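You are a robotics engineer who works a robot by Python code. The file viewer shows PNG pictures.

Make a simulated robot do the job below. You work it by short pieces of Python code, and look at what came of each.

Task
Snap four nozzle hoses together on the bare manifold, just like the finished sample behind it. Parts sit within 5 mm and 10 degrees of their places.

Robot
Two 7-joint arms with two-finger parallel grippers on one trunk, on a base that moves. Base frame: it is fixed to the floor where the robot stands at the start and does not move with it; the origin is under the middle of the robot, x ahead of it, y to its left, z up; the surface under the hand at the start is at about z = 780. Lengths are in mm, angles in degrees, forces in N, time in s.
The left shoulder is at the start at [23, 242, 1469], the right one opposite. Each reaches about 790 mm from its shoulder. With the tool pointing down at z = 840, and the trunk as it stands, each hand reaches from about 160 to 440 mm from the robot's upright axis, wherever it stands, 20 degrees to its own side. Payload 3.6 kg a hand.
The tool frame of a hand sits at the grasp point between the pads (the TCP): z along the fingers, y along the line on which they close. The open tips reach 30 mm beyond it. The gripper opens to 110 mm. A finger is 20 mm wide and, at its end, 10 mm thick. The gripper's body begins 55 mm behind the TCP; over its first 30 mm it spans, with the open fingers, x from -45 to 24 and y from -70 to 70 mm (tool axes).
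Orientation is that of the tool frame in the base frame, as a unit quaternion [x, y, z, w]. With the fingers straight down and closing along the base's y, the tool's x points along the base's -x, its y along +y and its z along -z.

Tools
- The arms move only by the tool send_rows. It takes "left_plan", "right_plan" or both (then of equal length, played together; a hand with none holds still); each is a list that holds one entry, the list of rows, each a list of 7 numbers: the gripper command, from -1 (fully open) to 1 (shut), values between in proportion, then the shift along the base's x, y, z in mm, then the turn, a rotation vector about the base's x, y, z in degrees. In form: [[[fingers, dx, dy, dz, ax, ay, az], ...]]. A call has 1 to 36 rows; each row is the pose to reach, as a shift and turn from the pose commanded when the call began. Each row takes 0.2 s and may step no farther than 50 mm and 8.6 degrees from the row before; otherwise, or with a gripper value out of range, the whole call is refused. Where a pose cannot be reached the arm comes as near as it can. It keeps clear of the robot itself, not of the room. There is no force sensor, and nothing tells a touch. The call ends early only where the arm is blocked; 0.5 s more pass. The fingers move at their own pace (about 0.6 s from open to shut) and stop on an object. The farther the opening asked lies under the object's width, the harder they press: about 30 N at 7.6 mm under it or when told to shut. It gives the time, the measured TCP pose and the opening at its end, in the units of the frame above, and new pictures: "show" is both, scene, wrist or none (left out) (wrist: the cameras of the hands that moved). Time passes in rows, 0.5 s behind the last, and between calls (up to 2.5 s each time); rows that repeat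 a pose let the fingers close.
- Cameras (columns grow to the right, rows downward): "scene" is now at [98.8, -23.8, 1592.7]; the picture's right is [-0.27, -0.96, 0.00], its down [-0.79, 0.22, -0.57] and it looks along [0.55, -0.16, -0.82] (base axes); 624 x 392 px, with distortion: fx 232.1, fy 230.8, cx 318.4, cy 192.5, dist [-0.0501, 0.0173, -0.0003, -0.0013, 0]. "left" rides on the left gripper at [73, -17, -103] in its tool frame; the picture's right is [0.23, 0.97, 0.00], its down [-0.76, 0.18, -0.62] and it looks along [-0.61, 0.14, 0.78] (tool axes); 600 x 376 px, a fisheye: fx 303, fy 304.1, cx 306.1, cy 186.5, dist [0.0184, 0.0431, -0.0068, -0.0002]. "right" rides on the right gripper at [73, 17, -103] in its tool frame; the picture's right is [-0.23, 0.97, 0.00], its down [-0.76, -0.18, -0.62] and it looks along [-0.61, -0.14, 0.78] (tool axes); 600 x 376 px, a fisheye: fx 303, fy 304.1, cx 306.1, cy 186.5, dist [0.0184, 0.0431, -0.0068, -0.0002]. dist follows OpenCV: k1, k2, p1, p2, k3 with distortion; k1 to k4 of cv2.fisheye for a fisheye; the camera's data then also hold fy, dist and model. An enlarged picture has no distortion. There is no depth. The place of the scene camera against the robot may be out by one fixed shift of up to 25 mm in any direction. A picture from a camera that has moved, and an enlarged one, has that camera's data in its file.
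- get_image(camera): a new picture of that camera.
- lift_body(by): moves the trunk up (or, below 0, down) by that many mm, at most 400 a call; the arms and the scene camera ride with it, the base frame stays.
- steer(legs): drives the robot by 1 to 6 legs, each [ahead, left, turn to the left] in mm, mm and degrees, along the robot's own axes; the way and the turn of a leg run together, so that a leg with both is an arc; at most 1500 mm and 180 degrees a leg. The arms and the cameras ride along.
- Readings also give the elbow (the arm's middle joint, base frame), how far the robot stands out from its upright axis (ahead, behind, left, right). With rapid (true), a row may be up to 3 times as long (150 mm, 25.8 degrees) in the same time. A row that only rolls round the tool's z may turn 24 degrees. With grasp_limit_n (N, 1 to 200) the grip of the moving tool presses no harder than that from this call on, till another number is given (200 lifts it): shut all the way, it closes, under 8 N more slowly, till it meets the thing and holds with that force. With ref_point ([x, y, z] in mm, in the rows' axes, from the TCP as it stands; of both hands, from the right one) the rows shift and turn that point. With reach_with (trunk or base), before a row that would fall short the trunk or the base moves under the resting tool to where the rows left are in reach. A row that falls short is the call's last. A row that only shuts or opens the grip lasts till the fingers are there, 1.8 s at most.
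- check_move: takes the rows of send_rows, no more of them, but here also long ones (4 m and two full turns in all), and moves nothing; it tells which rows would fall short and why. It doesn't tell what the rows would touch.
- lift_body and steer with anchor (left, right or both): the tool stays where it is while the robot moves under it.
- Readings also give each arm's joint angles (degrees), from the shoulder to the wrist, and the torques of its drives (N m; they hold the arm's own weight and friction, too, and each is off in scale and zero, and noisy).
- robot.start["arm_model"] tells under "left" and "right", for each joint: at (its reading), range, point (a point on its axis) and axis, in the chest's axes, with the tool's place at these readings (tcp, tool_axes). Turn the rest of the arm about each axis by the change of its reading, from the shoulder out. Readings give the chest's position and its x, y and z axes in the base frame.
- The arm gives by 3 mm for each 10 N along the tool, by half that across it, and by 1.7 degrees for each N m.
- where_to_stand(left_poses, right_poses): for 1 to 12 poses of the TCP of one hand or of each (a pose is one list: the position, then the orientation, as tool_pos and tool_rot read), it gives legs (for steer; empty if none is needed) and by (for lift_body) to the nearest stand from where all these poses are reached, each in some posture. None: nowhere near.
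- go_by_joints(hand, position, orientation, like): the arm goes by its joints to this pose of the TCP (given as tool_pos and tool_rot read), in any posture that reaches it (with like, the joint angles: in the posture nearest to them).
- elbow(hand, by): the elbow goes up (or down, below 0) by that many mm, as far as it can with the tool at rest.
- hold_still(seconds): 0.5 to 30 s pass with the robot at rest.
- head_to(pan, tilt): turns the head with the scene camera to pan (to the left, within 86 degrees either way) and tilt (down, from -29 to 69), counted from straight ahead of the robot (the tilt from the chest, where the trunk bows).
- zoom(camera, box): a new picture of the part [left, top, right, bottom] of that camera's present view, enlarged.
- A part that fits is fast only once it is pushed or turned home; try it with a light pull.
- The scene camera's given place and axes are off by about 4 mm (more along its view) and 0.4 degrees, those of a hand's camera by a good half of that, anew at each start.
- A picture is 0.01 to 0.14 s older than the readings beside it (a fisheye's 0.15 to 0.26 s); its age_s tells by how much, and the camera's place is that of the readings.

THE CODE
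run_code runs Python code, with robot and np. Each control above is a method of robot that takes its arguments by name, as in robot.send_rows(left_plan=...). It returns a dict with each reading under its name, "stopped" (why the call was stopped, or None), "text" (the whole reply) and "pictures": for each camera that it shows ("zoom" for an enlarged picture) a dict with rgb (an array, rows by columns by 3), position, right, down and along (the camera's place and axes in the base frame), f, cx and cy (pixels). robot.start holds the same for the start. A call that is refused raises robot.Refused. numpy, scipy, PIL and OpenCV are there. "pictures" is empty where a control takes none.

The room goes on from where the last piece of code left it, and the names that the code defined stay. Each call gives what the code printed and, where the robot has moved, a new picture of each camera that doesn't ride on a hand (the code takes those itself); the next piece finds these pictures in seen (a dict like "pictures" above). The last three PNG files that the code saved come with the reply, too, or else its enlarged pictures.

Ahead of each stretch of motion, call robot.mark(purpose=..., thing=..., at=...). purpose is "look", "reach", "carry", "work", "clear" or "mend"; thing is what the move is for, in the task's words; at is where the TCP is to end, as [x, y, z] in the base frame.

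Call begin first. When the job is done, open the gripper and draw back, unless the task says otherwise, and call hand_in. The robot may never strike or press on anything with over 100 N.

Request:
begin()

```text
The code runs in /workdir/runs/start0.
time_s: 0.0
left_tool_pos: [424.9, 463.5, 1051.4]
left_tool_rot: [0.0, 1.0, 0.001, 0.001]
left_width: 110.1
left_joint angles: [20.7, 35.3, -4.3, 75.0, 74.1, -117.4, 34.2]
left_joint torques: [8.58, 8.51, 5.35, 5.42, 0.01, 0.09, -0.05]
left_elbow: [137.3, 420.8, 1239.1]
right_tool_pos: [420.5, -298.7, 1101.1]
right_tool_rot: [0.0, 1.0, 0.0, 0.0]
right_width: 109.9
right_joint angles: [72.6, 53.8, -98.4, 97.8, -127.9, 81.9, -156.0]
right_joint torques: [14.07, 1.33, 5.18, 0.16, -0.28, -0.17, -0.21]
right_elbow: [219.4, -475.9, 1402.2]
trunk travel left (down, up): [-582.0, 181.0]
robot x, y, heading: [-0.9, -1.0, -0.1]
stands out: [483.0, 270.0, 533.0, 546.0]
chest position: [3.5, 0.5, 1469.3]
chest axes: [[1.0, 0.0, -0.0097], [0.0, 1.0, 0.0], [0.0097, 0.0, 1.0]]
head pan, tilt: [-15.9, 55.0]
at 0 s; pictures: scene
```

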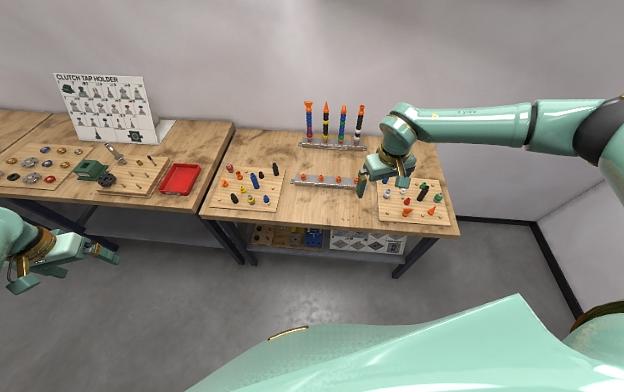

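```python
from PIL import Image
import cv2
print(robot.start.keys())
print(robot.start['arm_model'])
def save(p,name):
    Image.fromarray(p['rgb']).save(name)
def info(p):
    return {k:(v if k!='rgb' else v.shape) for k,v in p.items()}
print(info(robot.start['pictures']['scene']))
Z={}
for n,b in dict(sample=[290,90,380,160],left=[200,150,300,220],right=[365,165,465,235]).items():
    r=robot.zoom(camera='scene',box=b); Z[n]=r['pictures']['zoom']; print(info(Z[n])); save(Z[n],n+'.png')
```

```text
dict_keys(['stopped', 'text', 'time_s', 'left_tool_pos', 'left_tool_rot', 'left_width', 'left_joint angles', 'left_joint torques', 'left_elbow', 'right_tool_pos', 'right_tool_rot', 'right_width', 'right_joint angles', 'right_joint torques', 'right_elbow', 'trunk travel left (down, up)', 'robot x, y, heading', 'stands out', 'chest position', 'chest axes', 'head pan, tilt', 'pictures', 'arm_model'])
{'left': {'at': [20.69, 35.3, -4.27, 74.97, 74.11, -117.37, 34.18], 'range': [[-66.0, 170.0], [-23.0, 147.0], [-147.0, 147.0], [2.0, 144.0], [-164.0, 164.0], [-164.0, 164.0], [-172.0, 172.0]], 'point': [[19.5, 173.6, 0.3], [19.5, 241.7, 0.3], [46.5, 295.8, -71.2], [137.2, 420.2, -228.8], [229.4, 445.3, -243.1], [423.4, 463.2, -222.8], [423.9, 463.2, -277.8]], 'axis': [[0.0, -1.0, 0.0], [0.9354, 0.0, 0.3536], [-0.2886, -0.5778, 0.7634], [0.1342, -0.8139, -0.5653], [-0.9904, -0.0911, -0.1038], [-0.4911, -0.7164, 0.4956], [-0.0094, 0.0, 1.0]], 'slides': [False, False, False, False, False, False, False], 'tcp': [425.1, 463.2, -412.8], 'tool_axes': [[-1.0, -0.0001, -0.0094], [-0.0001, 1.0, -0.0001], [0.0094, 0.0, -1.0]]}, 'right': {'at': [72.61, 53.82, -98.4, 97.81, -127.86, 81.87, -156.0], 'range': [[-66.0, 170.0], [-23.0, 147.0], [-147.0, 147.0], [2.0, 144.0], [-164.0, 164.0], [-164.0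, 164.0], [-172.0, 172.0]], 'point': [[19.5, -173.7, 0.3], [19.5, -241.7, 0.2], [72.2, -317.3, -16.3], [216.2, -476.5, -65.8], [293.9, -434.1, -104.7], [418.2, -299.3, -173.3], [418.8, -299.3, -228.3]], 'axis': [[0.0, -1.0, 0.0], [-0.2986, 0.0, -0.9544], [0.5635, -0.8071, -0.1763], [0.408, 0.0863, 0.9089], [0.6351, 0.6883, -0.3504], [-0.3475, 0.7909, -0.5037], [0.0095, -0.0003, -1.0]], 'slides': [False, False, False, False, False, False, False], 'tcp': [420.0, -299.3, -363.3], 'tool_axes': [[-1.0, -0.0001, -0.0095], [-0.0001, 1.0, -0.0003], [0.0095, -0.0003, -1.0]]}}
{'position': array([  98.8,  -23.8, 1592.7]), 'right': array([-2.738e-01, -9.618e-01,  1.000e-04]), 'down': array([-0.7882,  0.2243, -0.5731]), 'along': array([ 0.5512, -0.157 , -0.8195]), 'f': 232.1, 'cx': 318.4, 'cy': 192.5, 'fy': 230.8, 'dist': array([-0.0501,  0.0173, -0.0003, -0.0013,  0.    ]), 'model': 'radial', 'age_s': 0.085, 'rgb': (392, 624, 3)}
{'position': array([  98.8,  -23.8, 1592.7]), 'right': array([-2.738e-01, -9.618e-01,  1.000e-04]), 'down': array([-0.7882,  0.2243, -0.5731]), 'along': array([ 0.5512, -0.157 , -0.8195]), 'f': 1257.1, 'cx': 220.0, 'cy': 565.5, 'age_s': 0.085, 'rgb': (388, 624, 3)}
{'position': array([  98.8,  -23.8, 1592.7]), 'right': array([-2.738e-01, -9.618e-01,  1.000e-04]), 'down': array([-0.7882,  0.2243, -0.5731]), 'along': array([ 0.5512, -0.157 , -0.8195]), 'f': 1266.2, 'cx': 688.5, 'cy': 235.7, 'age_s': 0.085, 'rgb': (388, 624, 3)}
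{'position': array([  98.8,  -23.8, 1592.7]), 'right': array([-2.738e-01, -9.618e-01,  1.000e-04]), 'down': array([-0.7882,  0.2243, -0.5731]), 'along': array([ 0.5512, -0.157 , -0.8195]), 'f': 1254.0, 'cx': -219.0, 'cy': 152.4, 'age_s': 0.085, 'rgb': (388, 624, 3)}
at 0 s; pictures: sample.png, left.png, right.png
```

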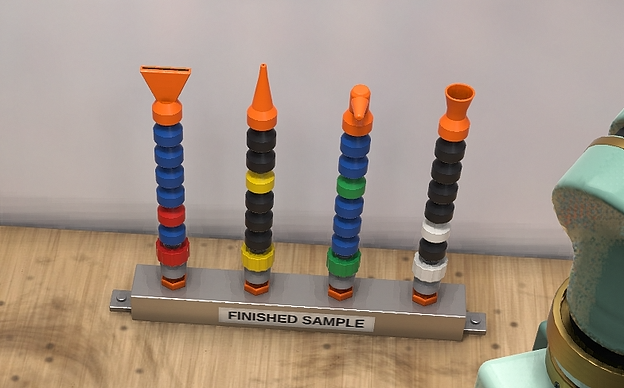

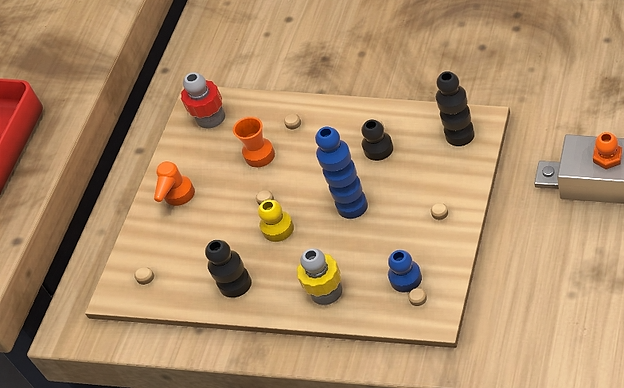

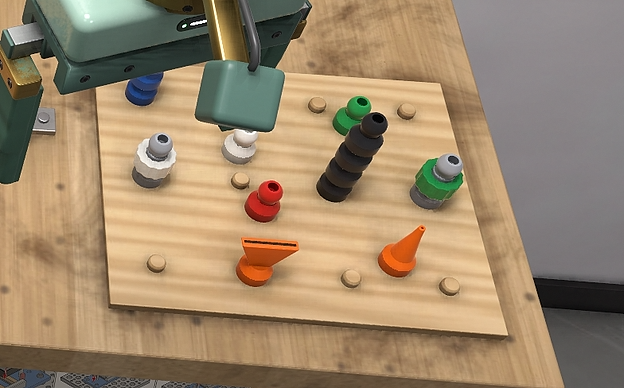

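```python
r=robot.get_image(camera='right'); R0=r['pictures']['right']; print(info(R0)); save(R0,'r0.png')
for n,b in dict(s1=[300,96,340,146],s2=[330,96,370,150]).items():
    r=robot.zoom(camera='scene',box=b); Z[n]=r['pictures']['zoom']; print(info(Z[n])); save(Z[n],n+'.png')
```

```text
{'position': array([ 347.6, -282.7, 1204. ]), 'right': array([2.266e-01, 9.740e-01, 7.000e-04]), 'down': array([ 0.7629, -0.1779,  0.6216]), 'along': array([ 0.6056, -0.1404, -0.7832]), 'f': 303.0, 'cx': 306.1, 'cy': 186.5, 'fy': 304.1, 'dist': array([ 0.0184,  0.0431, -0.0068, -0.0002]), 'model': 'fisheye', 'age_s': 0.223, 'rgb': (376, 600, 3)}
{'position': array([  98.8,  -23.8, 1592.7]), 'right': array([-2.738e-01, -9.618e-01,  1.000e-04]), 'down': array([-0.7882,  0.2243, -0.5731]), 'along': array([ 0.5512, -0.157 , -0.8195]), 'f': 1767.5, 'cx': 299.1, 'cy': 745.2, 'age_s': 0.085, 'rgb': (388, 624, 3)}
{'position': array([  98.8,  -23.8, 1592.7]), 'right': array([-2.738e-01, -9.618e-01,  1.000e-04]), 'down': array([-0.7882,  0.2243, -0.5731]), 'along': array([ 0.5512, -0.157 , -0.8195]), 'f': 1629.6, 'cx': 87.7, 'cy': 688.8, 'age_s': 0.085, 'rgb': (388, 624, 3)}
at 0 s; pictures: r0.png, s1.png, s2.png
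```

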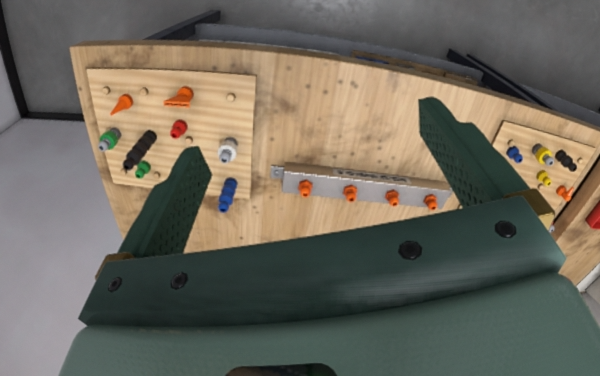

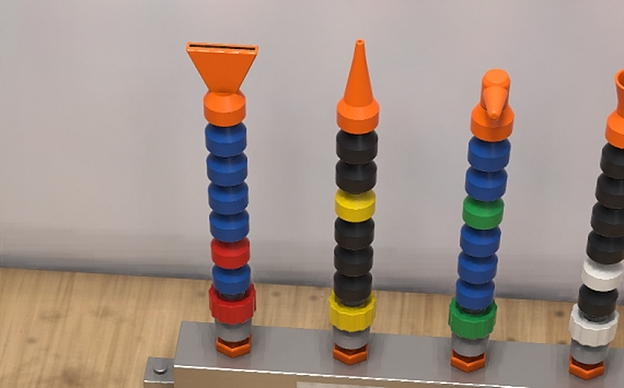

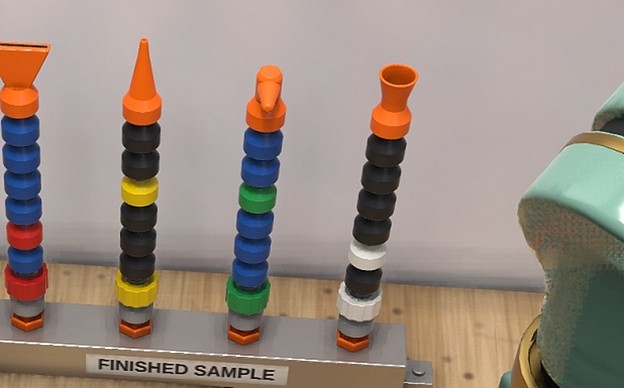

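```python
r=robot.zoom(camera='scene',box=[280,150,384,215]); Z['man']=r['pictures']['zoom']; print(info(Z['man'])); save(Z['man'],'man.png')
r=robot.zoom(camera='right',box=[70,55,280,220]); Z['rb']=r['pictures']['zoom']; print(info(Z['rb'])); save(Z['rb'],'rb.png')
r=robot.zoom(camera='right',box=[265,130,465,240]); Z['rm']=r['pictures']['zoom']; print(info(Z['rm'])); save(Z['rm'],'rm.png')
```

```text
{'position': array([  98.8,  -23.8, 1592.7]), 'right': array([-2.738e-01, -9.618e-01,  1.000e-04]), 'down': array([-0.7882,  0.2243, -0.5731]), 'along': array([ 0.5512, -0.157 , -0.8195]), 'f': 1370.9, 'cx': 230.6, 'cy': 253.7, 'age_s': 0.085, 'rgb': (388, 624, 3)}
{'position': array([ 347.6, -282.7, 1204. ]), 'right': array([2.266e-01, 9.740e-01, 7.000e-04]), 'down': array([ 0.7629, -0.1779,  0.6216]), 'along': array([ 0.6056, -0.1404, -0.7832]), 'f': 644.1, 'cx': 655.6, 'cy': 438.2, 'age_s': 0.223, 'rgb': (600, 600, 3)}
{'position': array([ 347.6, -282.7, 1204. ]), 'right': array([2.266e-01, 9.740e-01, 7.000e-04]), 'down': array([ 0.7629, -0.1779,  0.6216]), 'along': array([ 0.6056, -0.1404, -0.7832]), 'f': 836.2, 'cx': 115.2, 'cy': 304.3, 'age_s': 0.223, 'rgb': (600, 600, 3)}
at 0 s; pictures: man.png, rb.png, rm.png
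```

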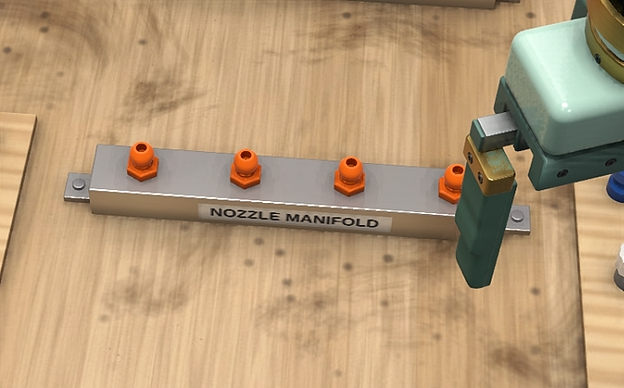

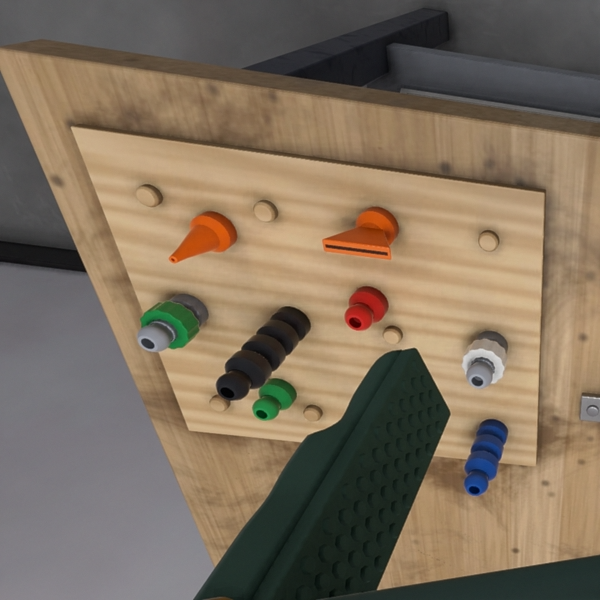

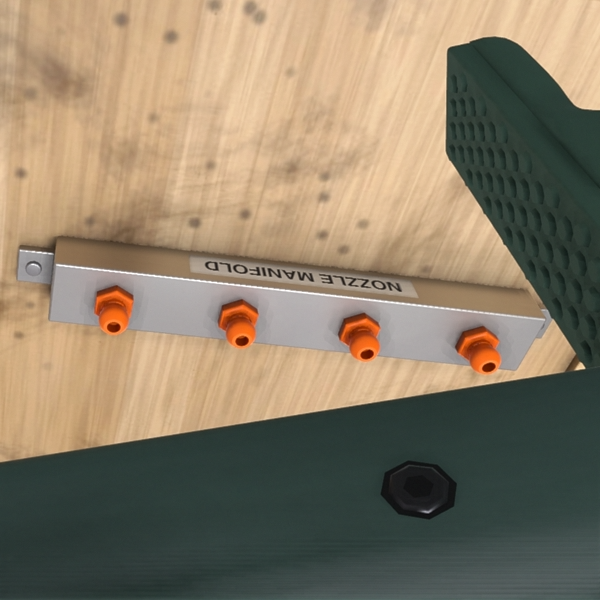

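```python
from scipy.spatial.transform import Rotation as Rot
from scipy.optimize import least_squares
def Rm(p): return np.array([p['right'],p['down'],p['along']]).T
def ray(p,u,v):
    fy=p.get('fy',p['f'])
    K=np.array([[p['f'],0,p['cx']],[0,fy,p['cy']],[0,0,1.]])
    pt=np.array([[[u,v]]],float)
    if p.get('model')=='fisheye': x=cv2.fisheye.undistortPoints(pt,K,np.array(p['dist']))[0,0]
    elif p.get('model')=='radial': x=cv2.undistortPoints(pt,K,np.array(p['dist']))[0,0]
    else: x=np.array([(u-p['cx'])/p['f'],(v-p['cy'])/fy])
    d=Rm(p)@np.array([x[0],x[1],1.]); return np.array(p['position'],float),d/np.linalg.norm(d)
def proj(p,X):
    X=np.atleast_2d(np.array(X,float)); c=(X-p['position'])@Rm(p)
    fy=p.get('fy',p['f'])
    K=np.array([[p['f'],0,p['cx']],[0,fy,p['cy']],[0,0,1.]])
    if p.get('model')=='fisheye': return cv2.fisheye.projectPoints(c[None],np.zeros(3),np.zeros(3),K,np.array(p['dist']))[0][0]
    if p.get('model')=='radial': return cv2.projectPoints(c,np.zeros(3),np.zeros(3),K,np.array(p['dist']))[0][:,0]
    return np.c_[c[:,0]/c[:,2]*p['f']+p['cx'],c[:,1]/c[:,2]*fy+p['cy']]
def onz(p,u,v,z):
    o,d=ray(p,u,v); return o+d*(z-o[2])/d[2]
def tri(rays):
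    A=np.zeros((3,3));b=np.zeros(3)
    for o,d in rays:
        M=np.eye(3)-np.outer(d,d);A+=M;b+=M@o
    X=np.linalg.solve(A,b)
    return X,[np.linalg.norm(np.cross(X-o,d)) for o,d in rays]
np.set_printoptions(precision=1,suppress=True,linewidth=150)
for a,b in [((142,147),(490,368)),((246,155),(368,354)),((351,161),(241,342)),((457,169),(114,328)),((517,214),(34,268))]:
    print(tri([ray(Z['man'],*a),ray(Z['rm'],*b)]))
print()
for a,b in [((156,262),(488,240)),((351,277),(265,210)),((450,285),(149,195)),((240,179),(392,335)),((317,103),(313,412)),((406,110),(219,403)),((110,304),(545,192)),((506,334),(72,126)),((441,83),(188,430)),((422,228),(173,261)),((378,118),(226,393)),((272,188),(355,323))]:
    print(tri([ray(Z['right'],*a),ray(Z['rb'],*b)]))
r=robot.get_image(camera='left'); L0=r['pictures']['left']; save(L0,'l0.png')
```

```text
(array([ 729.9, -137.5,  827.3]), [np.float64(7.0205079633492025), np.float64(7.020507963349116)])
(array([ 703.9, -208.5,  825. ]), [np.float64(6.9870579257889895), np.float64(6.9870579257888945)])
(array([ 681.2, -281.4,  820.3]), [np.float64(6.993896188350659), np.float64(6.99389618835077)])
(array([ 653.9, -353.2,  819.5]), [np.float64(7.064155553440807), np.float64(7.06415555344102)])
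(array([ 645. , -406.5,  755.4]), [np.float64(6.176878223477711), np.float64(6.176878223477897)])

(array([ 505.1, -454.5,  710.9]), [np.float64(0.3738602212718789), np.float64(0.37386022127205365)])
(array([ 437.5, -583.2,  744. ]), [np.float64(4.6811802301376275), np.float64(4.681180230137607)])
(array([ 406.5, -642.7,  758.9]), [np.float64(5.465802840320624), np.float64(5.465802840320448)])
(array([ 606.4, -617. ,  619.9]), [np.float64(3.046605065612271), np.float64(3.0466050656121664)])
(array([ 552.8, -582.4,  826.6]), [np.float64(6.012609798884113), np.float64(6.012609798883998)])
(array([ 539.3, -660.5,  807.7]), [np.float64(6.760733046750959), np.float64(6.760733046750727)])
(array([ 475.7, -396.5,  723.6]), [np.float64(1.6904858986217313), np.float64(1.6904858986218532)])
(array([ 358.3, -657.7,  761.2]), [np.float64(5.6906077007951525), np.float64(5.690607700795328)])
(array([ 556.1, -701.6,  807.1]), [np.float64(6.870880531947454), np.float64(6.870880531947316)])
(array([ 437.5, -614.9,  808.3]), [np.float64(6.811013920612186), np.float64(6.811013920612192)])
(array([ 492.8, -571.9,  890.1]), [np.float64(6.725158198765104), np.float64(6.7251581987649764)])
(array([ 553.9, -597.6,  693.5]), [np.float64(5.481904505521567), np.float64(5.481904505521349)])
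at 0 s; pictures: l0.png
```

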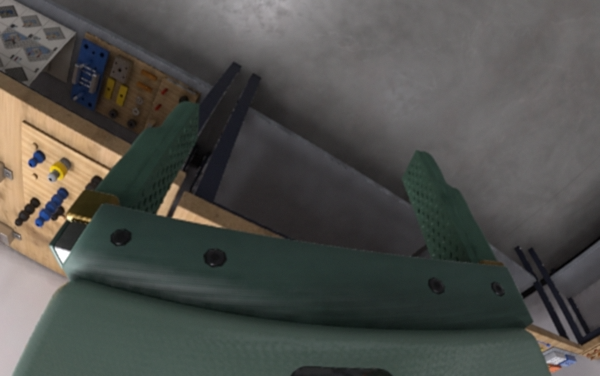

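```python
r=robot.zoom(camera='left',box=[0,110,120,250]); Z['ll']=r['pictures']['zoom']; print(info(Z['ll'])); save(Z['ll'],'ll.png')
r=robot.zoom(camera='right',box=[485,110,600,225]); Z['rl']=r['pictures']['zoom']; print(info(Z['rl'])); save(Z['rl'],'rl.png')
r=robot.zoom(camera='scene',box=[335,100,439,205]); Z['hand']=r['pictures']['zoom']; print(info(Z['hand'])); save(Z['hand'],'hand.png')
```

```text
{'position': array([ 352.5,  445.1, 1153.7]), 'right': array([-0.2,  1. , -0. ]), 'down': array([0.8, 0.2, 0.6]), 'along': array([ 0.6,  0.1, -0.8]), 'f': 768.3, 'cx': 1133.2, 'cy': 324.7, 'age_s': 0.187, 'rgb': (600, 600, 3)}
{'position': array([ 347.6, -282.7, 1204. ]), 'right': array([0.2, 1. , 0. ]), 'down': array([ 0.8, -0.2,  0.6]), 'along': array([ 0.6, -0.1, -0.8]), 'f': 844.1, 'cx': -558.7, 'cy': 375.8, 'age_s': 0.223, 'rgb': (600, 600, 3)}
{'position': array([  98.8,  -23.8, 1592.7]), 'right': array([-0.3, -1. ,  0. ]), 'down': array([-0.8,  0.2, -0.6]), 'along': array([ 0.6, -0.2, -0.8]), 'f': 837.7, 'cx': 59.6, 'cy': 342.2, 'age_s': 0.085, 'rgb': (388, 624, 3)}
at 0 s; pictures: ll.png, rl.png, hand.png
```

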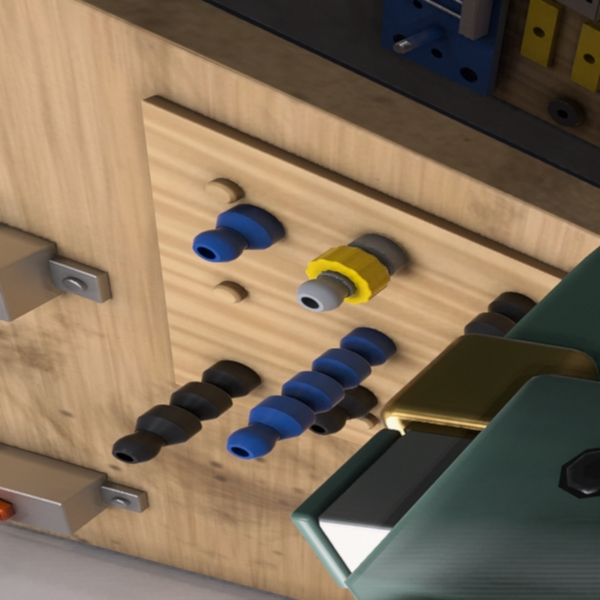

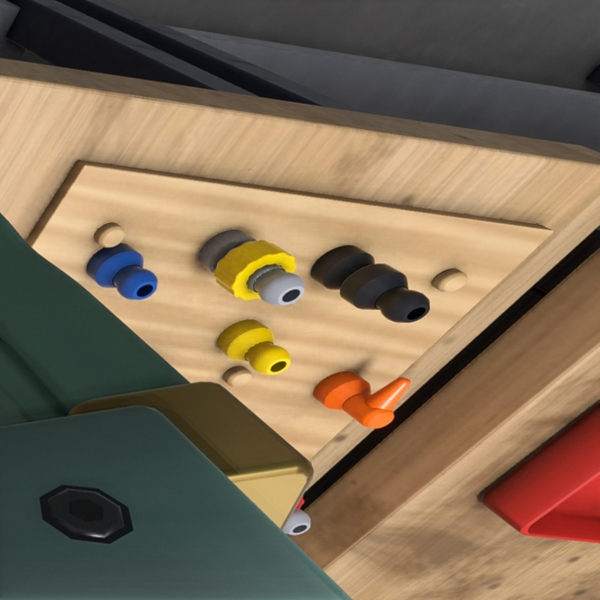

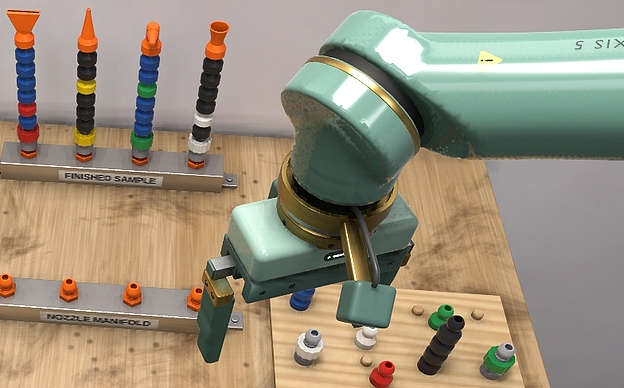

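```python
obs={
'blue1':[('left',(402,256)),('ll',(205,253)),('rl',(144,290))],
'yvalve':[('left',(312,255)),('ll',(310,302)),('rl',(291,296))],
'black2':[('left',(215,245)),('rl',(415,313))],
'yel1':[('left',(269,205)),('rl',(280,366))],
'blue4':[('left',(326,132)),('ll',(241,452))],
'black3':[('left',(447,76)),('ll',(125,457))],
'rvalve':[('left',(192,78)),('rl',(299,528))],
'cFR':[('left',(457,343)),('ll',(143,100)),('rl',(81,163))],
'cFL':[('left',(86,314)),('rl',(552,229))],
'peg1':[('left',(417,295)),('ll',(220,190)),('rl',(109,236))],
'peg2':[('left',(439,210)),('ll',(227,293))],
'peg3':[('left',(143,274)),('rl',(451,281))],
'boltL':[('man',(78,183)),('ll',(73,283))],
'b1':[('man',(142,147)),('rm',(490,368))],
'b2':[('man',(246,155)),('rm',(368,354))],
'b3':[('man',(351,161)),('rm',(241,342))],
'b4':[('man',(457,169)),('rm',(114,328))],
'boltR':[('man',(517,214)),('rm',(34,268))],
}
for n,(a,b) in zip(['rp1','rp2','rp3','rp4','rp5','rp6','rFL','rFR','rBR','cone','black4','red1'],[((156,262),(488,240)),((351,277),(265,210)),((450,285),(149,195)),((240,179),(392,335)),((317,103),(313,412)),((406,110),(219,403)),((110,304),(545,192)),((506,334),(72,126)),((441,83),(188,430)),((422,228),(173,261)),((378,118),(226,393)),((272,188),(355,323))]):
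    obs[n]=[('right',a),('rb',b)]
camof={'left':0,'man':0,'right':0,'ll':1,'rl':2,'rm':2,'rb':2}
names=list(obs)
def adj(p,d):
    q=dict(p); R=Rot.from_rotvec(np.radians(d[3:])).as_matrix()
    q['position']=p['position']+d[:3]
    for k in ['right','down','along']: q[k]=R@p[k]
    return q
X0=np.array([tri([ray(Z[c],*uv) for c,uv in obs[n]])[0] for n in names])
def res(x):
    D=x[:18].reshape(3,6); X=x[18:].reshape(-1,3); r=[]
    P={c:adj(Z[c],D[camof[c]]) for c in camof}
    for i,n in enumerate(names):
        for c,uv in obs[n]: r+=list((proj(P[c],X[i])[0]-uv)/1.2)
    r+=list(D[0,:3]/15)+list(D[0,3:]/.3)+list(D[1,:3]/1.5)+list(D[1,3:]/.2)+list(D[2,:3]/1.5)+list(D[2,3:]/.2)
    z=lambda n:X[names.index(n),2]
    for g in [['b1','b2','b3','b4'],['boltL','boltR'],['peg1','peg2','peg3']+['rp%d'%i for i in range(1,7)],['cFR','cFL','rFL','rFR','rBR'],['blue1','yel1','red1'],['blue4','black4'],['yvalve','rvalve']]:
        r+=[(z(n)-z(g[0]))/.3 for n in g[1:]]
    return np.array(r)
s=least_squares(res,np.r_[np.zeros(18),X0.ravel()])
np.set_printoptions(precision=2)
print(s.cost,s.x[:18].reshape(3,6)); D0=s.x[:18].reshape(3,6).copy()
W0=dict(zip(names,s.x[18:].reshape(-1,3)))
for n in names: print(n,W0[n])
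```

```text
15.501333416189377 [[ 9.1  -8.61  1.68 -0.05 -0.17 -0.04]
 [-0.73  0.07  0.31 -0.01  0.02 -0.04]
 [ 0.64  0.01 -0.33 -0.03  0.05 -0.11]]
blue1 [673.02  27.96 820.34]
yvalve [678.31  87.78 838.23]
black2 [704.91 154.19 839.11]
yel1 [746.58 117.68 820.42]
blue4 [753.29  59.09 880.28]
black3 [802.8  -35.44 860.01]
rvalve [877.91 160.76 838.2 ]
cFR [608.68   1.9  786.74]
cFL [709.29 264.22 786.76]
peg1 [652.87  21.88 793.45]
peg2 [727.5   -6.4  793.53]
peg3 [729.35 219.01 793.38]
boltL [745.46 -96.55 789.05]
b1 [ 728.24 -143.28  837.18]
b2 [ 700.61 -213.11  837.18]
b3 [ 674.69 -283.9   837.15]
b4 [ 647.38 -353.31  837.16]
boltR [ 629.36 -399.73  789.05]
rp1 [ 479.12 -425.7   793.46]
rp2 [ 428.49 -556.42  793.46]
rp3 [ 403.37 -621.81  793.44]
rp4 [ 528.94 -520.24  793.46]
rp5 [ 578.03 -614.15  793.45]
rp6 [ 552.86 -679.84  793.46]
rFL [ 459.87 -381.11  786.74]
rFR [ 359.19 -643.09  786.76]
rBR [ 573.67 -728.16  786.74]
cone [ 434.46 -600.19  834.46]
black4 [ 503.92 -586.77  880.29]
red1 [ 502.32 -523.66  820.33]
at 0 s; pictures: none, as the robot has not moved
```

```python
ZA={c:adj(Z[c],D0[0 if Z[c]['position'][2]>1500 else (1 if c=='ll' else 2)]) for c in Z}
hd=np.radians(-21.03); e1=np.array([np.cos(hd),np.sin(hd),0]); e2=np.array([-np.sin(hd),np.cos(hd),0]); ez=np.array([0,0,1.])
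M=np.mean([W0['b%d'%i] for i in range(1,5)],0); M[2]=0
B=np.array([e1,e2,ez]).T
tob=lambda X:(np.array(X)-M)@B
fromb=lambda X:M+B@np.array(X,float)
P0={n:W0[n] for n in ['blue1','yvalve','black2','yel1','blue4','black3','rvalve','cone','black4','red1']}
P0['black1']=onz(ZA['left'],372,125,820.3)
P0['flare']=onz(ZA['left'],258,156,793)
P0['elbow']=onz(ZA['left'],177,190,793)
P0['wvalve']=onz(ZA['rb'],477,381,838.2)
P0['gvalve']=onz(ZA['rb'],148,344,838.2)
P0['green1']=onz(ZA['rb'],261,414,820.3)
P0['blue3']=onz(ZA['rb'],475,490,860.3)
P0['white1']=onz(ZA['right'],239,149,793)
P0['fan']=onz(ZA['right'],254,271,793)
for n in P0: print(n,tob(P0[n]))
for n in W0:
    if n not in P0: print(n,tob(W0[n]))
# sample
for uv in [(174,283),(256,288),(340,292),(425,298)]: print('sample hex',tob(onz(ZA['sample'],*uv,818)))
print('edge',tob(onz(ZA['left'],30,357,779)),tob(onz(ZA['right'],200,359,779)))
def quat(yaw): return (Rot.from_euler('z',-21.03+yaw,degrees=True)*Rot.from_quat([0,1,0,0])).as_quat()
def pose(b,yaw=0): return list(map(float,fromb(b)))+list(map(float,quat(yaw)))
Lp=[pose([*tob(P0[n])[:2],820]) for n in ['rvalve','black2','blue1','elbow','black3']]+[pose([0,112,855]),pose([0,-112,890]),pose([0,-112,1070]),pose([0,112,1070])]
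Rp=[pose([*tob(P0[n])[:2],820]) for n in ['gvalve','cone','fan','green1','blue3','wvalve']]+[pose([0,-112,855]),pose([0,112,900]),pose([0,-112,1070]),pose([0,112,1070],90)]
r=robot.where_to_stand(left_poses=Lp,right_poses=Rp); print(r['text'])
```

```text
blue1 [-112.9   252.67  820.34]
yvalve [-129.43  310.41  838.23]
black2 [-128.44  381.93  839.11]
yel1 [-76.44 362.81 820.42]
blue4 [-49.15 310.53 880.28]
black3 [ 30.98 240.06 860.01]
rvalve [ 30.68 450.15 838.2 ]
cone [-110.16 -419.25  834.46]
black4 [ -50.14 -381.8   880.29]
red1 [ -74.28 -323.47  820.33]
black1 [  9.18 302.54 820.3 ]
flare [ -9.06 397.8  793.  ]
elbow [-48.6  452.06 793.  ]
wvalve [ -50.11 -240.84  838.2 ]
gvalve [ -50.07 -451.33  838.2 ]
green1 [  13.47 -403.92  820.3 ]
blue3 [  30.44 -240.27  860.3 ]
white1 [ -21.51 -313.44  793.  ]
fan [-131.7  -311.18  793.  ]
cFR [-163.61  205.26  786.74]
cFL [-163.84  486.21  786.76]
peg1 [-129.53  239.77  793.45]
peg2 [-49.72 240.15 793.53]
peg3 [-128.89  451.21  793.38]
boltL [ -0.61 162.45 789.05]
b1 [  0.09 112.66 837.18]
b2 [ -0.64  37.56 837.18]
b3 [  0.56 -37.82 837.15]
b4 [  -0.01 -112.4   837.16]
boltR [  -0.17 -162.2   789.05]
rp1 [-131.09 -240.36  793.46]
rp2 [-131.44 -380.53  793.46]
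rp3 [-131.42 -450.59  793.44]
rp4 [ -50.66 -310.71  793.46]
rp5 [  28.86 -380.76  793.45]
rp6 [  28.94 -451.1   793.46]
rFL [-165.06 -205.64  786.74]
rFR [-165.02 -486.3   786.76]
rBR [  65.7  -488.74  786.74]
sample hex [230.92 110.62 818.  ]
sample hex [230.99  36.86 818.  ]
sample hex [232.51 -38.14 818.  ]
sample hex [ 231.52 -113.63  818.  ]
edge [-199.08  518.53  779.  ] [-199.63 -269.01  779.  ]
legs: [[300.0, -75.0, 0.0], [0.0, 0.0, -30.0]]
by: -300.0
at 0 s; pictures: scene
```

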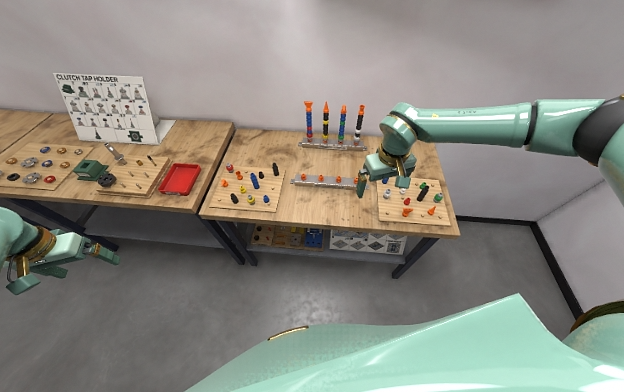

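```python
AM=robot.start['arm_model']
def fk(hand,q,full=False):
    m=AM[hand]; R=np.eye(3); t=np.zeros(3); pts=[];axs=[]
    for i in range(7):
        a=np.array(m['axis'][i]); a=a/np.linalg.norm(a); p=np.array(m['point'][i])
        pts.append(R@p+t); axs.append(R@a)
        Ri=Rot.from_rotvec(a*np.radians(q[i]-m['at'][i])).as_matrix()
        t=R@(p-Ri@p)+t; R=R@Ri
    T=R@np.array(m['tcp'])+t; RT=R@np.array(m['tool_axes']).T
    return (T,RT,np.array(pts),np.array(axs)) if full else (T,RT)
def ik(hand,p,R,q0,it=60):
    q=np.array(q0,float); rg=np.array(AM[hand]['range'])
    for k in range(it):
        T,RT,pts,axs=fk(hand,q,True)
        e=np.r_[p-T,300*Rot.from_matrix(R@RT.T).as_rotvec()]
        if np.linalg.norm(e)<.3: break
        J=np.vstack([np.cross(axs,T-pts).T,300*axs.T])
        dq=np.degrees(J.T@np.linalg.solve(J@J.T+100*np.eye(6),e)); dq*=min(1,15/np.abs(dq).max())
        q=np.clip(q+dq,rg[:,0]+2,rg[:,1]-2)
    return q,np.linalg.norm(e)
def toolR(yaw): return (Rot.from_euler('z',yaw,degrees=True)*Rot.from_quat([0,1,0,0])).as_matrix()
np.set_printoptions(precision=0)
for dist,h in [(480,1220),(520,1170),(520,1220),(560,1170)]:
  print('dist',dist,'h',h)
  for hand,sg in [('left',1),('right',-1)]:
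    q=AM[hand]['at']
    for b in [(-50,310*sg,950),(30,450*sg,830),(-130,240*sg,820),(0,112*sg,855),(0,-112*sg,870),(0,-112*sg,1060),(0,112*sg,1060)]:
        p=np.array([b[0]+dist,b[1],b[2]-h]); q,e=ik(hand,p,toolR(0),q)
        print(hand,b,q,round(e,1),fk(hand,q,True)[2][3])
print(robot.check_move(right_plan=[[[-1,0,0,-100,0,0,0]]])['text'])
```

```text
dist 480 h 1220
left (-50, 310, 950) [  36.   39.  -26.  102.  118. -154.   96.] 0.0 [ 188.  429. -186.]
left (30, 450, 830) [  42.   26.   -5.   50.   60. -114.   25.] 0.0 [ 231.  375. -189.]
left (-130, 240, 820) [   6.    7.   -6.  110.   73. -154.   74.] 0.0 [  79.  278. -305.]
left (0, 112, 855) [  35.   -2.  -22.   76.   65. -140.   77.] 0.0 [ 219.  218. -240.]
left (0, -112, 870) [  64.  -21.  -62.   23.   76. -100.   77.] 67.7 [ 280.  106. -110.]
left (0, -112, 1060) [  80.  -21.  -56.   42.  105. -135.  105.] 5.5 [300. 107. -34.]
left (0, 112, 1060) [  72.   19.  -57.   86.  133. -152.  121.] 0.0 [312. 321. -79.]
right (-50, -310, 950) [  84.   58.  -97.  102. -124.   94. -163.] 0.2 [ 210. -489.  -22.]
right (30, -450, 830) [  79.   43. -117.   50.  -91.   69. -170.] 133.8 [ 257. -437.  -59.]
right (-130, -240, 820) [  87.   45. -128.  110. -126.   63. -125.] 0.0 [ 254. -447.  -31.]
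right (0, -112, 855) [  86.   17. -118.   76. -106.   71. -141.] 0.0 [ 323. -311.  -34.]
right (0, 112, 870) [  75.  -21. -108.   22. -110.   87. -156.] 59.6 [ 289. -104.  -82.]
right (0, 112, 1060) [  99.  -18. -103.   42. -106.  104. -155.] 0.0 [ 305. -118.   40.]
right (0, -112, 1060) [ 103.   24. -104.   86. -108.   99. -151.] 0.0 [ 309. -344.   61.]
dist 520 h 1170
left (-50, 310, 950) [  50.   39.  -34.   93.  126. -157.   99.] 0.1 [ 230.  425. -143.]
left (30, 450, 830) [  56.   25.  -10.   35.   59. -113.   22.] 0.0 [ 273.  367. -134.]
left (-130, 240, 820) [  19.   20.  -18.  107.  100. -162.   98.] 0.2 [ 142.  341. -270.]
left (0, 112, 855) [  46.   -2.  -23.   67.   72. -143.   80.] 0.0 [ 261.  217. -198.]
left (0, -112, 870) [ 78. -21. -50.   4.  69. -94.  63.] 111.7 [300. 109. -42.]
left (0, -112, 1060) [  96.  -21.  -49.    8.   96. -124.   82.] 147.2 [299. 109.  50.]
left (0, 112, 1060) [ 168.   39.   25.    4.  162. -162. -170.] 994.3 [ 42. 449. 234.]
right (-50, -310, 950) [  94.   52. -101.   93. -118.   99. -170.] 1.2 [ 233. -471.    8.]
right (30, -450, 830) [  82.   37. -115.   36.  -92.   80. -170.] 188.5 [ 281. -407.  -49.]
right (-130, -240, 820) [  92.   45. -124.  107. -118.   69. -135.] 0.0 [ 257. -446.   -7.]
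right (0, -112, 855) [  90.   15. -116.   67. -102.   78. -152.] 0.0 [ 328. -298.  -14.]
right (0, 112, 870) [  83.  -21. -120.   18.  -93.   90. -162.] 150.4 [ 297. -106.  -51.]
right (0, 112, 1060) [ 103.  -21. -119.   14.  -91.  114. -170.] 178.9 [ 298. -106.   49.]
right (0, -112, 1060) [ 114.   16. -116.   71.  -92.   97. -163.] 0.2 [ 306. -304.  112.]
dist 520 h 1220
left (-50, 310, 950) [  41.   32.  -24.   91.  113. -157.   91.] 0.1 [ 216.  397. -188.]
left (30, 450, 830) [ 64.  22. -16.  11.  51. -90.   8.] 1.1 [ 295.  350. -104.]
left (-130, 240, 820) [  20.  121.  100.    4.   66. -104. -138.] 1034.9 [-47. 495. 172.]
left (0, 112, 855) [ 168.  145.  135.    4.  153. -162. -150.] 1162.0 [ -16.  404. -266.]
left (0, -112, 870) [ 168.  145.  126.    4.  162. -162. -151.] 1247.8 [ -20.  401. -267.]
left (0, -112, 1060) [ 168.  145.  124.    4.  162. -162. -170.] 1320.1 [ -20.  401. -267.]
left (0, 112, 1060) [ 168.  145.  128.    4.  162. -162. -156.] 1200.5 [ -19.  402. -266.]
right (-50, -310, 950) [  85.   52.  -97.   91. -122.   94. -169.] 0.0 [ 235. -468.  -22.]
right (30, -450, 830) [  72.   29. -106.   19.  -93.   79. -170.] 228.8 [ 289. -369.  -96.]
right (-130, -240, 820) [  82.   44. -119.  101. -123.   67. -135.] 0.1 [ 257. -440.  -48.]
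right (0, -112, 855) [  82.   14. -112.   61. -107.   77. -153.] 0.0 [ 324. -289.  -55.]
right (0, 112, 870) [  74.  -21. -118.    6.  -96.   87. -167.] 84.8 [ 287. -106.  -90.]
right (0, 112, 1060) [  94.  -21. -115.    4. -100.  113. -170.] 174.2 [ 301. -105.    8.]
right (0, -112, 1060) [ -17.  -21.  -10.    4.  -32.   52. -170.] 1271.3 [ -38. -125. -285.]
dist 560 h 1170
left (-50, 310, 950) [  53.   31.  -29.   80.  119. -161.   93.] 0.0 [ 256.  388. -144.]
left (30, 450, 830) [  64.   23.  -14.   22.   53. -103.   16.] 23.7 [294. 357. -99.]
left (-130, 240, 820) [  24.   12.  -12.   97.   90. -162.   88.] 0.2 [ 169.  301. -269.]
left (0, 112, 855) [  55.   -4.  -25.   49.   64. -127.   67.] 0.0 [ 289.  210. -156.]
left (0, -112, 870) [  71.  -19.  -37.   19.   56. -105.   72.] 156.9 [300. 123. -74.]
left (0, -112, 1060) [  89.  -21.  -25.   22.   70. -130.   85.] 144.5 [307. 119.  20.]
left (0, 112, 1060) [  79.    4.  -43.   54.  123. -162.  107.] 0.2 [331. 244. -37.]
right (-50, -310, 950) [ 103.   43. -117.   80. -103.   88. -170.] 15.8 [ 260. -438.   42.]
right (30, -450, 830) [  78.   26. -115.   14.  -85.   85. -170.] 226.3 [ 303. -354.  -72.]
right (-130, -240, 820) [  94.   40. -126.   97. -110.   66. -141.] 0.1 [ 274. -425.   -1.]
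right (0, -112, 855) [  88.    8. -118.   49.  -94.   80. -164.] 0.3 [ 332. -258.  -23.]
right (0, 112, 870) [  86.  -17. -125.   22.  -83.   85. -161.] 116.3 [ 309. -128.  -37.]
right (0, 112, 1060) [ 108.  -20. -129.   25.  -72.  100. -165.] 127.1 [ 296. -112.   70.]
right (0, -112, 1060) [ 113.    8. -124.   54.  -84.   98. -170.] 19.7 [ 314. -262.  106.]
every row is in reach
at 0 s; pictures: scene
```

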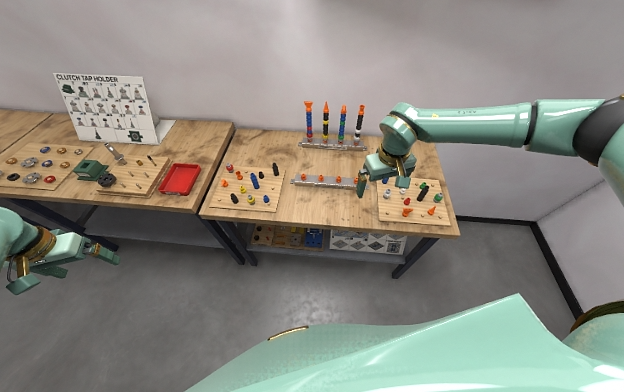

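```python
def standb(r):
    if r.get('legs') is None: return None
    x,y,h=robot.start['robot x, y, heading']
    for a,l,t in r['legs']:
        x+=a*np.cos(np.radians(h))-l*np.sin(np.radians(h)); y+=a*np.sin(np.radians(h))+l*np.cos(np.radians(h)); h+=t
    return tob([x,y,0])[:2],h+21,r['by']
for d in [0,50,100,150,200,250,300,400]:
    r=robot.where_to_stand(left_poses=[pose([d,240,860])],right_poses=[pose([d,-240,860])]); print(d,standb(r),r['text'][:100].replace('\n',' '))
for d in [0,30,60,100,150]:
    r=robot.where_to_stand(left_poses=[pose([d,-112,860]),pose([d,-112,1060]),pose([d+30,450,830])],right_poses=[pose([d,112,860]),pose([d,112,1060]),pose([d-50,-450,830])]); print(d,standb(r),r['text'][:100].replace('\n',' '))
```

```text
0 (array([-495.,   -6.]), 20.9, -400.0) legs: [[225.0, -75.0, 0.0]] by: -400.0
50 (array([-425.,   21.]), 20.9, -400.0) legs: [[300.0, -75.0, 0.0]] by: -400.0
100 (array([-468.,  -76.]), 5.9, -400.0) legs: [[225.0, -150.0, 0.0], [0.0, 0.0, -15.0]] by: -400.0
150 (array([-425.,   21.]), 5.9, -400.0) legs: [[300.0, -75.0, 0.0], [0.0, 0.0, -15.0]] by: -400.0
200 (array([-425.,   21.]), 5.9, -400.0) legs: [[300.0, -75.0, 0.0], [0.0, 0.0, -15.0]] by: -400.0
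250 None legs: None by: None
300 None legs: None by: None
400 None legs: None by: None
0 (array([-425.,   21.]), -9.100000000000001, -400.0) legs: [[300.0, -75.0, 0.0], [0.0, 0.0, -30.0]] by: -400.0
30 (array([-425.,   21.]), -9.100000000000001, -400.0) legs: [[300.0, -75.0, 0.0], [0.0, 0.0, -30.0]] by: -400.0
60 (array([-425.,   21.]), -9.100000000000001, -400.0) legs: [[300.0, -75.0, 0.0], [0.0, 0.0, -30.0]] by: -400.0
100 None legs: None by: None
150 None legs: None by: None
at 0 s; pictures: scene
```

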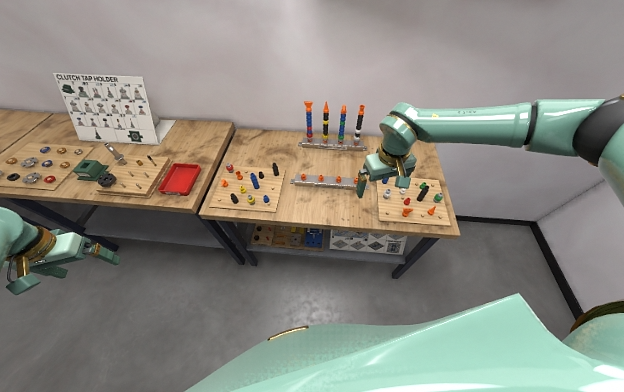

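```python
def ik2(hand,p,R,q0):
    rg=np.array(AM[hand]['range']); mid=rg.mean(1); hw=(rg[:,1]-rg[:,0])/2
    def f(q):
        T,RT=fk(hand,q)
        return np.r_[p-T,300*Rot.from_matrix(R@RT.T).as_rotvec(),1.0*((q-mid)/hw)**6,0.002*(q-q0)]
    s=least_squares(f,np.clip(q0,rg[:,0]+1.1,rg[:,1]-1.1),bounds=(rg[:,0]+1,rg[:,1]-1))
    return s.x,np.linalg.norm(s.fun[:6])
for dist,h in [(440,1170),(440,1220),(440,1270)]:
  print('dist',dist,'h',h)
  for hand,sg in [('left',1),('right',-1)]:
    q=np.array(AM[hand]['at'])
    for b,yw in [((-15,380*sg,1070),0),((30,450*sg,820),10),((-130,240*sg,820),0),((0,112*sg,855),0),((0,-112*sg,855),-20),((0,-112*sg,1060),-20),((0,112*sg,1060),0)]:
        p=np.array([b[0]+dist,b[1],b[2]-h]); q,e=ik2(hand,p,toolR(yw*sg),q)
        print(hand,b,q,round(e,1),fk(hand,q,True)[2][3])
```

```text
dist 440 h 1170
left (-15, 380, 1070) [ 108.   65.  -97.   98.  140. -121.   75.] 0.0 [171. 512.  45.]
left (30, 450, 820) [ 65.  57. -81.  71. 107. -88.  50.] 0.0 [196. 489. -77.]
left (-130, 240, 820) [ 57.  58. -85. 124.  92. -97.  97.] 0.0 [ 179.  491. -101.]
left (0, 112, 855) [  71.   28.  -87.   92.  105. -103.   97.] 0.0 [295. 360. -92.]
left (0, -112, 855) [  73.  -14.  -89.   53.  105. -101.   78.] 0.0 [303. 140. -87.]
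left (0, -112, 1060) [  97.  -12.  -84.   57.  135. -121.   91.] 0.0 [315. 146.  40.]
left (0, 112, 1060) [ 103.   29.  -93.   95.  138. -113.  104.] 0.0 [301. 365.  63.]
right (-15, -380, 1070) [ 143.   55. -146.  104.  -94.   89. -171.] 27.2 [ 156. -487.  140.]
right (30, -450, 820) [  97.   52. -135.   74.  -90.   62. -171.] 8.3 [ 228. -475.    4.]
right (-130, -240, 820) [  82.   56. -114.  124. -136.   80. -129.] 0.0 [ 213. -485.  -40.]
right (0, -112, 855) [  88.   25. -110.   92. -116.   82. -135.] 0.0 [ 313. -350.  -21.]
right (0, 112, 855) [  82.  -15. -106.   53. -114.   88. -158.] 0.0 [ 310. -135.  -48.]
right (0, 112, 1060) [ 108.  -13. -102.   57.  -99.  104. -165.] 0.0 [ 304. -144.   87.]
right (0, -112, 1060) [ 113.   27. -107.   95. -101.  100. -146.] 0.0 [ 290. -358.  106.]
dist 440 h 1220
left (-15, 380, 1070) [  92.   66.  -86.  100.  132. -118.   74.] 0.0 [171. 516.   9.]
left (30, 450, 820) [ 57.  53. -76.  64. 102. -83.  45.] 0.0 [ 200.  474. -107.]
left (-130, 240, 820) [ 47.  55. -81. 118.  83. -93.  93.] 0.0 [ 170.  482. -134.]
left (0, 112, 855) [  63.   26.  -84.   88.   97. -101.   93.] 0.0 [ 283.  351. -131.]
left (0, -112, 855) [ 67. -16. -89.  45.  98. -96.  72.] 0.0 [ 288.  126. -114.]
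left (0, -112, 1060) [  91.  -12.  -86.   59.  127. -116.   89.] 0.0 [319. 150.  10.]
left (0, 112, 1060) [  96.   29.  -92.   97.  130. -109.  103.] 0.0 [305. 368.  28.]
right (-15, -380, 1070) [ 136.   56. -146.  103.  -94.   84. -171.] 13.3 [ 168. -491.  120.]
right (30, -450, 820) [  87.   50. -130.   68.  -90.   58. -171.] 9.5 [ 237. -465.  -31.]
right (-130, -240, 820) [  75.   53. -116.  118. -139.   74. -126.] 0.0 [ 219. -474.  -66.]
right (0, -112, 855) [  82.   23. -111.   88. -119.   77. -135.] 0.0 [ 312. -341.  -52.]
right (0, 112, 855) [  75.  -17. -106.   45. -117.   85. -160.] 0.0 [ 297. -122.  -83.]
right (0, 112, 1060) [ 102.  -12. -103.   59. -102.  100. -161.] 0.0 [ 313. -147.   57.]
right (0, -112, 1060) [ 107.   27. -107.   97. -105.   95. -142.] 0.0 [ 299. -361.   77.]
dist 440 h 1270
left (-15, 380, 1070) [  76.   66.  -73.  101.  124. -116.   72.] 0.0 [170. 515. -30.]
left (30, 450, 820) [ 50.  47. -69.  54.  96. -80.  39.] 0.0 [ 206.  450. -141.]
left (-130, 240, 820) [ 37.  51. -76. 111.  76. -90.  87.] 0.0 [ 156.  468. -168.]
left (0, 112, 855) [ 55.  23. -79.  81.  88. -98.  87.] 0.0 [ 267.  336. -168.]
left (0, -112, 855) [ 62. -22. -89.  31.  92. -88.  62.] 0.0 [ 265.   99. -132.]
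left (0, -112, 1060) [  86.  -12.  -87.   60.  120. -111.   87.] 0.0 [319. 151. -22.]
left (0, 112, 1060) [  88.   29.  -91.   97.  122. -107.  102.] 0.0 [306. 368.  -9.]
right (-15, -380, 1070) [ 129.   56. -146.  101.  -94.   77. -171.] 1.4 [ 181. -491.  100.]
right (30, -450, 820) [  77.   46. -126.   61.  -90.   54. -171.] 14.4 [ 242. -452.  -67.]
right (-130, -240, 820) [  69.   49. -116.  111. -141.   68. -124.] 0.0 [ 224. -460.  -93.]
right (0, -112, 855) [  76.   21. -112.   81. -120.   73. -135.] 0.0 [ 309. -328.  -84.]
right (0, 112, 855) [  65.  -22. -101.   31. -125.   83. -167.] 0.1 [ 270.  -98. -121.]
right (0, 112, 1060) [  96.  -13. -104.   60. -106.   96. -159.] 0.0 [ 317. -146.   24.]
right (0, -112, 1060) [ 101.   27. -108.   97. -109.   91. -139.] 0.0 [ 306. -360.   46.]
at 0 s; pictures: none, as the robot has not moved
```

```python
np.set_printoptions(precision=1)
st=fromb([-442,0,0]); x0,y0,h0=robot.start['robot x, y, heading']
th=np.radians(-21.03-h0); d=Rot.from_euler('z',-np.radians(h0)-th/2).apply([st[0]-x0,st[1]-y0,0])/(np.sin(th/2)/(th/2))
print(st,d)
robot.mark(purpose='reach',thing='hose parts on the bench',at=[float(v) for v in fromb([-17,463,1051])])
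r=robot.steer(legs=[[float(d[0]),float(d[1]),float(np.degrees(th))]]); print(r['text'])
r=robot.head_to(pan=0,tilt=56); S=r
print(tob([*r['robot x, y, heading'][:2],0]))
```

```text
[275.2 -89.8   0. ] [289.3 -36.9   0. ]
time_s: 3.7
left_tool_pos: [837.3, 195.1, 1051.3]
left_tool_rot: [0.178, 0.984, 0.001, 0.0]
left_width: 110.1
left_joint angles: [20.8, 35.3, -4.3, 74.9, 74.1, -117.4, 34.2]
left_joint torques: [8.09, 8.4, 5.51, 5.54, 0.06, 0.13, -0.06]
left_elbow: [552.1, 254.6, 1238.2]
right_tool_pos: [565.2, -516.2, 1100.7]
right_tool_rot: [0.179, 0.984, 0.0, -0.001]
right_width: 109.9
right_joint angles: [72.6, 53.8, -98.4, 97.7, -127.8, 81.9, -156.1]
right_joint torques: [14.22, 1.39, 5.31, 0.21, -0.25, -0.16, -0.22]
right_elbow: [315.3, -610.9, 1402.4]
trunk travel left (down, up): [-582.0, 181.0]
robot x, y, heading: [275.8, -87.8, -20.7]
stands out: [484.0, 310.0, 532.0, 547.0]
chest position: [279.8, -90.2, 1469.5]
chest axes: [[0.936, -0.3519, -0.0103], [0.3519, 0.936, 0.0005], [0.0094, -0.0041, 0.9999]]
head pan, tilt: [-15.9, 55.0]
[-442.3    2.1    0. ]
at 5 s; pictures: scene
```

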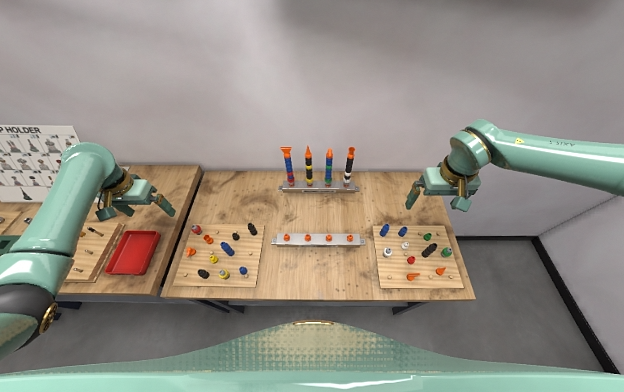

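```python
print(S['text'])
for n,b in dict(left2=[168,215,272,292],right2=[368,215,472,292],man2=[266,200,370,265],sample2=[266,135,370,200]).items():
    r=robot.zoom(camera='scene',box=b); Z[n]=r['pictures']['zoom']; save(Z[n],n+'.png')
Image.fromarray(np.vstack([Z['man2']['rgb'],Z['sample2']['rgb']])).save('ms.png')
save(Z['left2'],'left2.png');save(Z['right2'],'right2.png')
R1=robot.get_image(camera='right')['pictures']['right'];L1=robot.get_image(camera='left')['pictures']['left']
```

```text
time_s: 4.9
left_tool_pos: [836.6, 195.8, 1050.6]
left_tool_rot: [0.178, 0.984, 0.001, 0.0]
left_width: 110.1
left_joint angles: [20.7, 35.3, -4.3, 74.9, 74.1, -117.4, 34.2]
left_joint torques: [8.59, 8.62, 5.25, 5.42, 0.06, 0.13, -0.06]
left_elbow: [552.1, 254.6, 1238.2]
right_tool_pos: [565.2, -515.8, 1100.4]
right_tool_rot: [0.179, 0.984, 0.0, -0.001]
right_width: 109.9
right_joint angles: [72.6, 53.8, -98.4, 97.8, -127.8, 81.9, -156.1]
right_joint torques: [14.03, 1.62, 5.28, 0.16, -0.28, -0.15, -0.2]
right_elbow: [315.3, -610.9, 1402.4]
trunk travel left (down, up): [-582.0, 181.0]
robot x, y, heading: [275.7, -87.7, -20.7]
stands out: [483.0, 310.0, 533.0, 546.0]
chest position: [280.2, -87.4, 1468.2]
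chest axes: [[0.9361, -0.3517, -0.0096], [0.3517, 0.9361, 0.0], [0.009, -0.0034, 1.0]]
head pan, tilt: [0.0, 56.0]
at 5 s; pictures: ms.png, left2.png, right2.png
```

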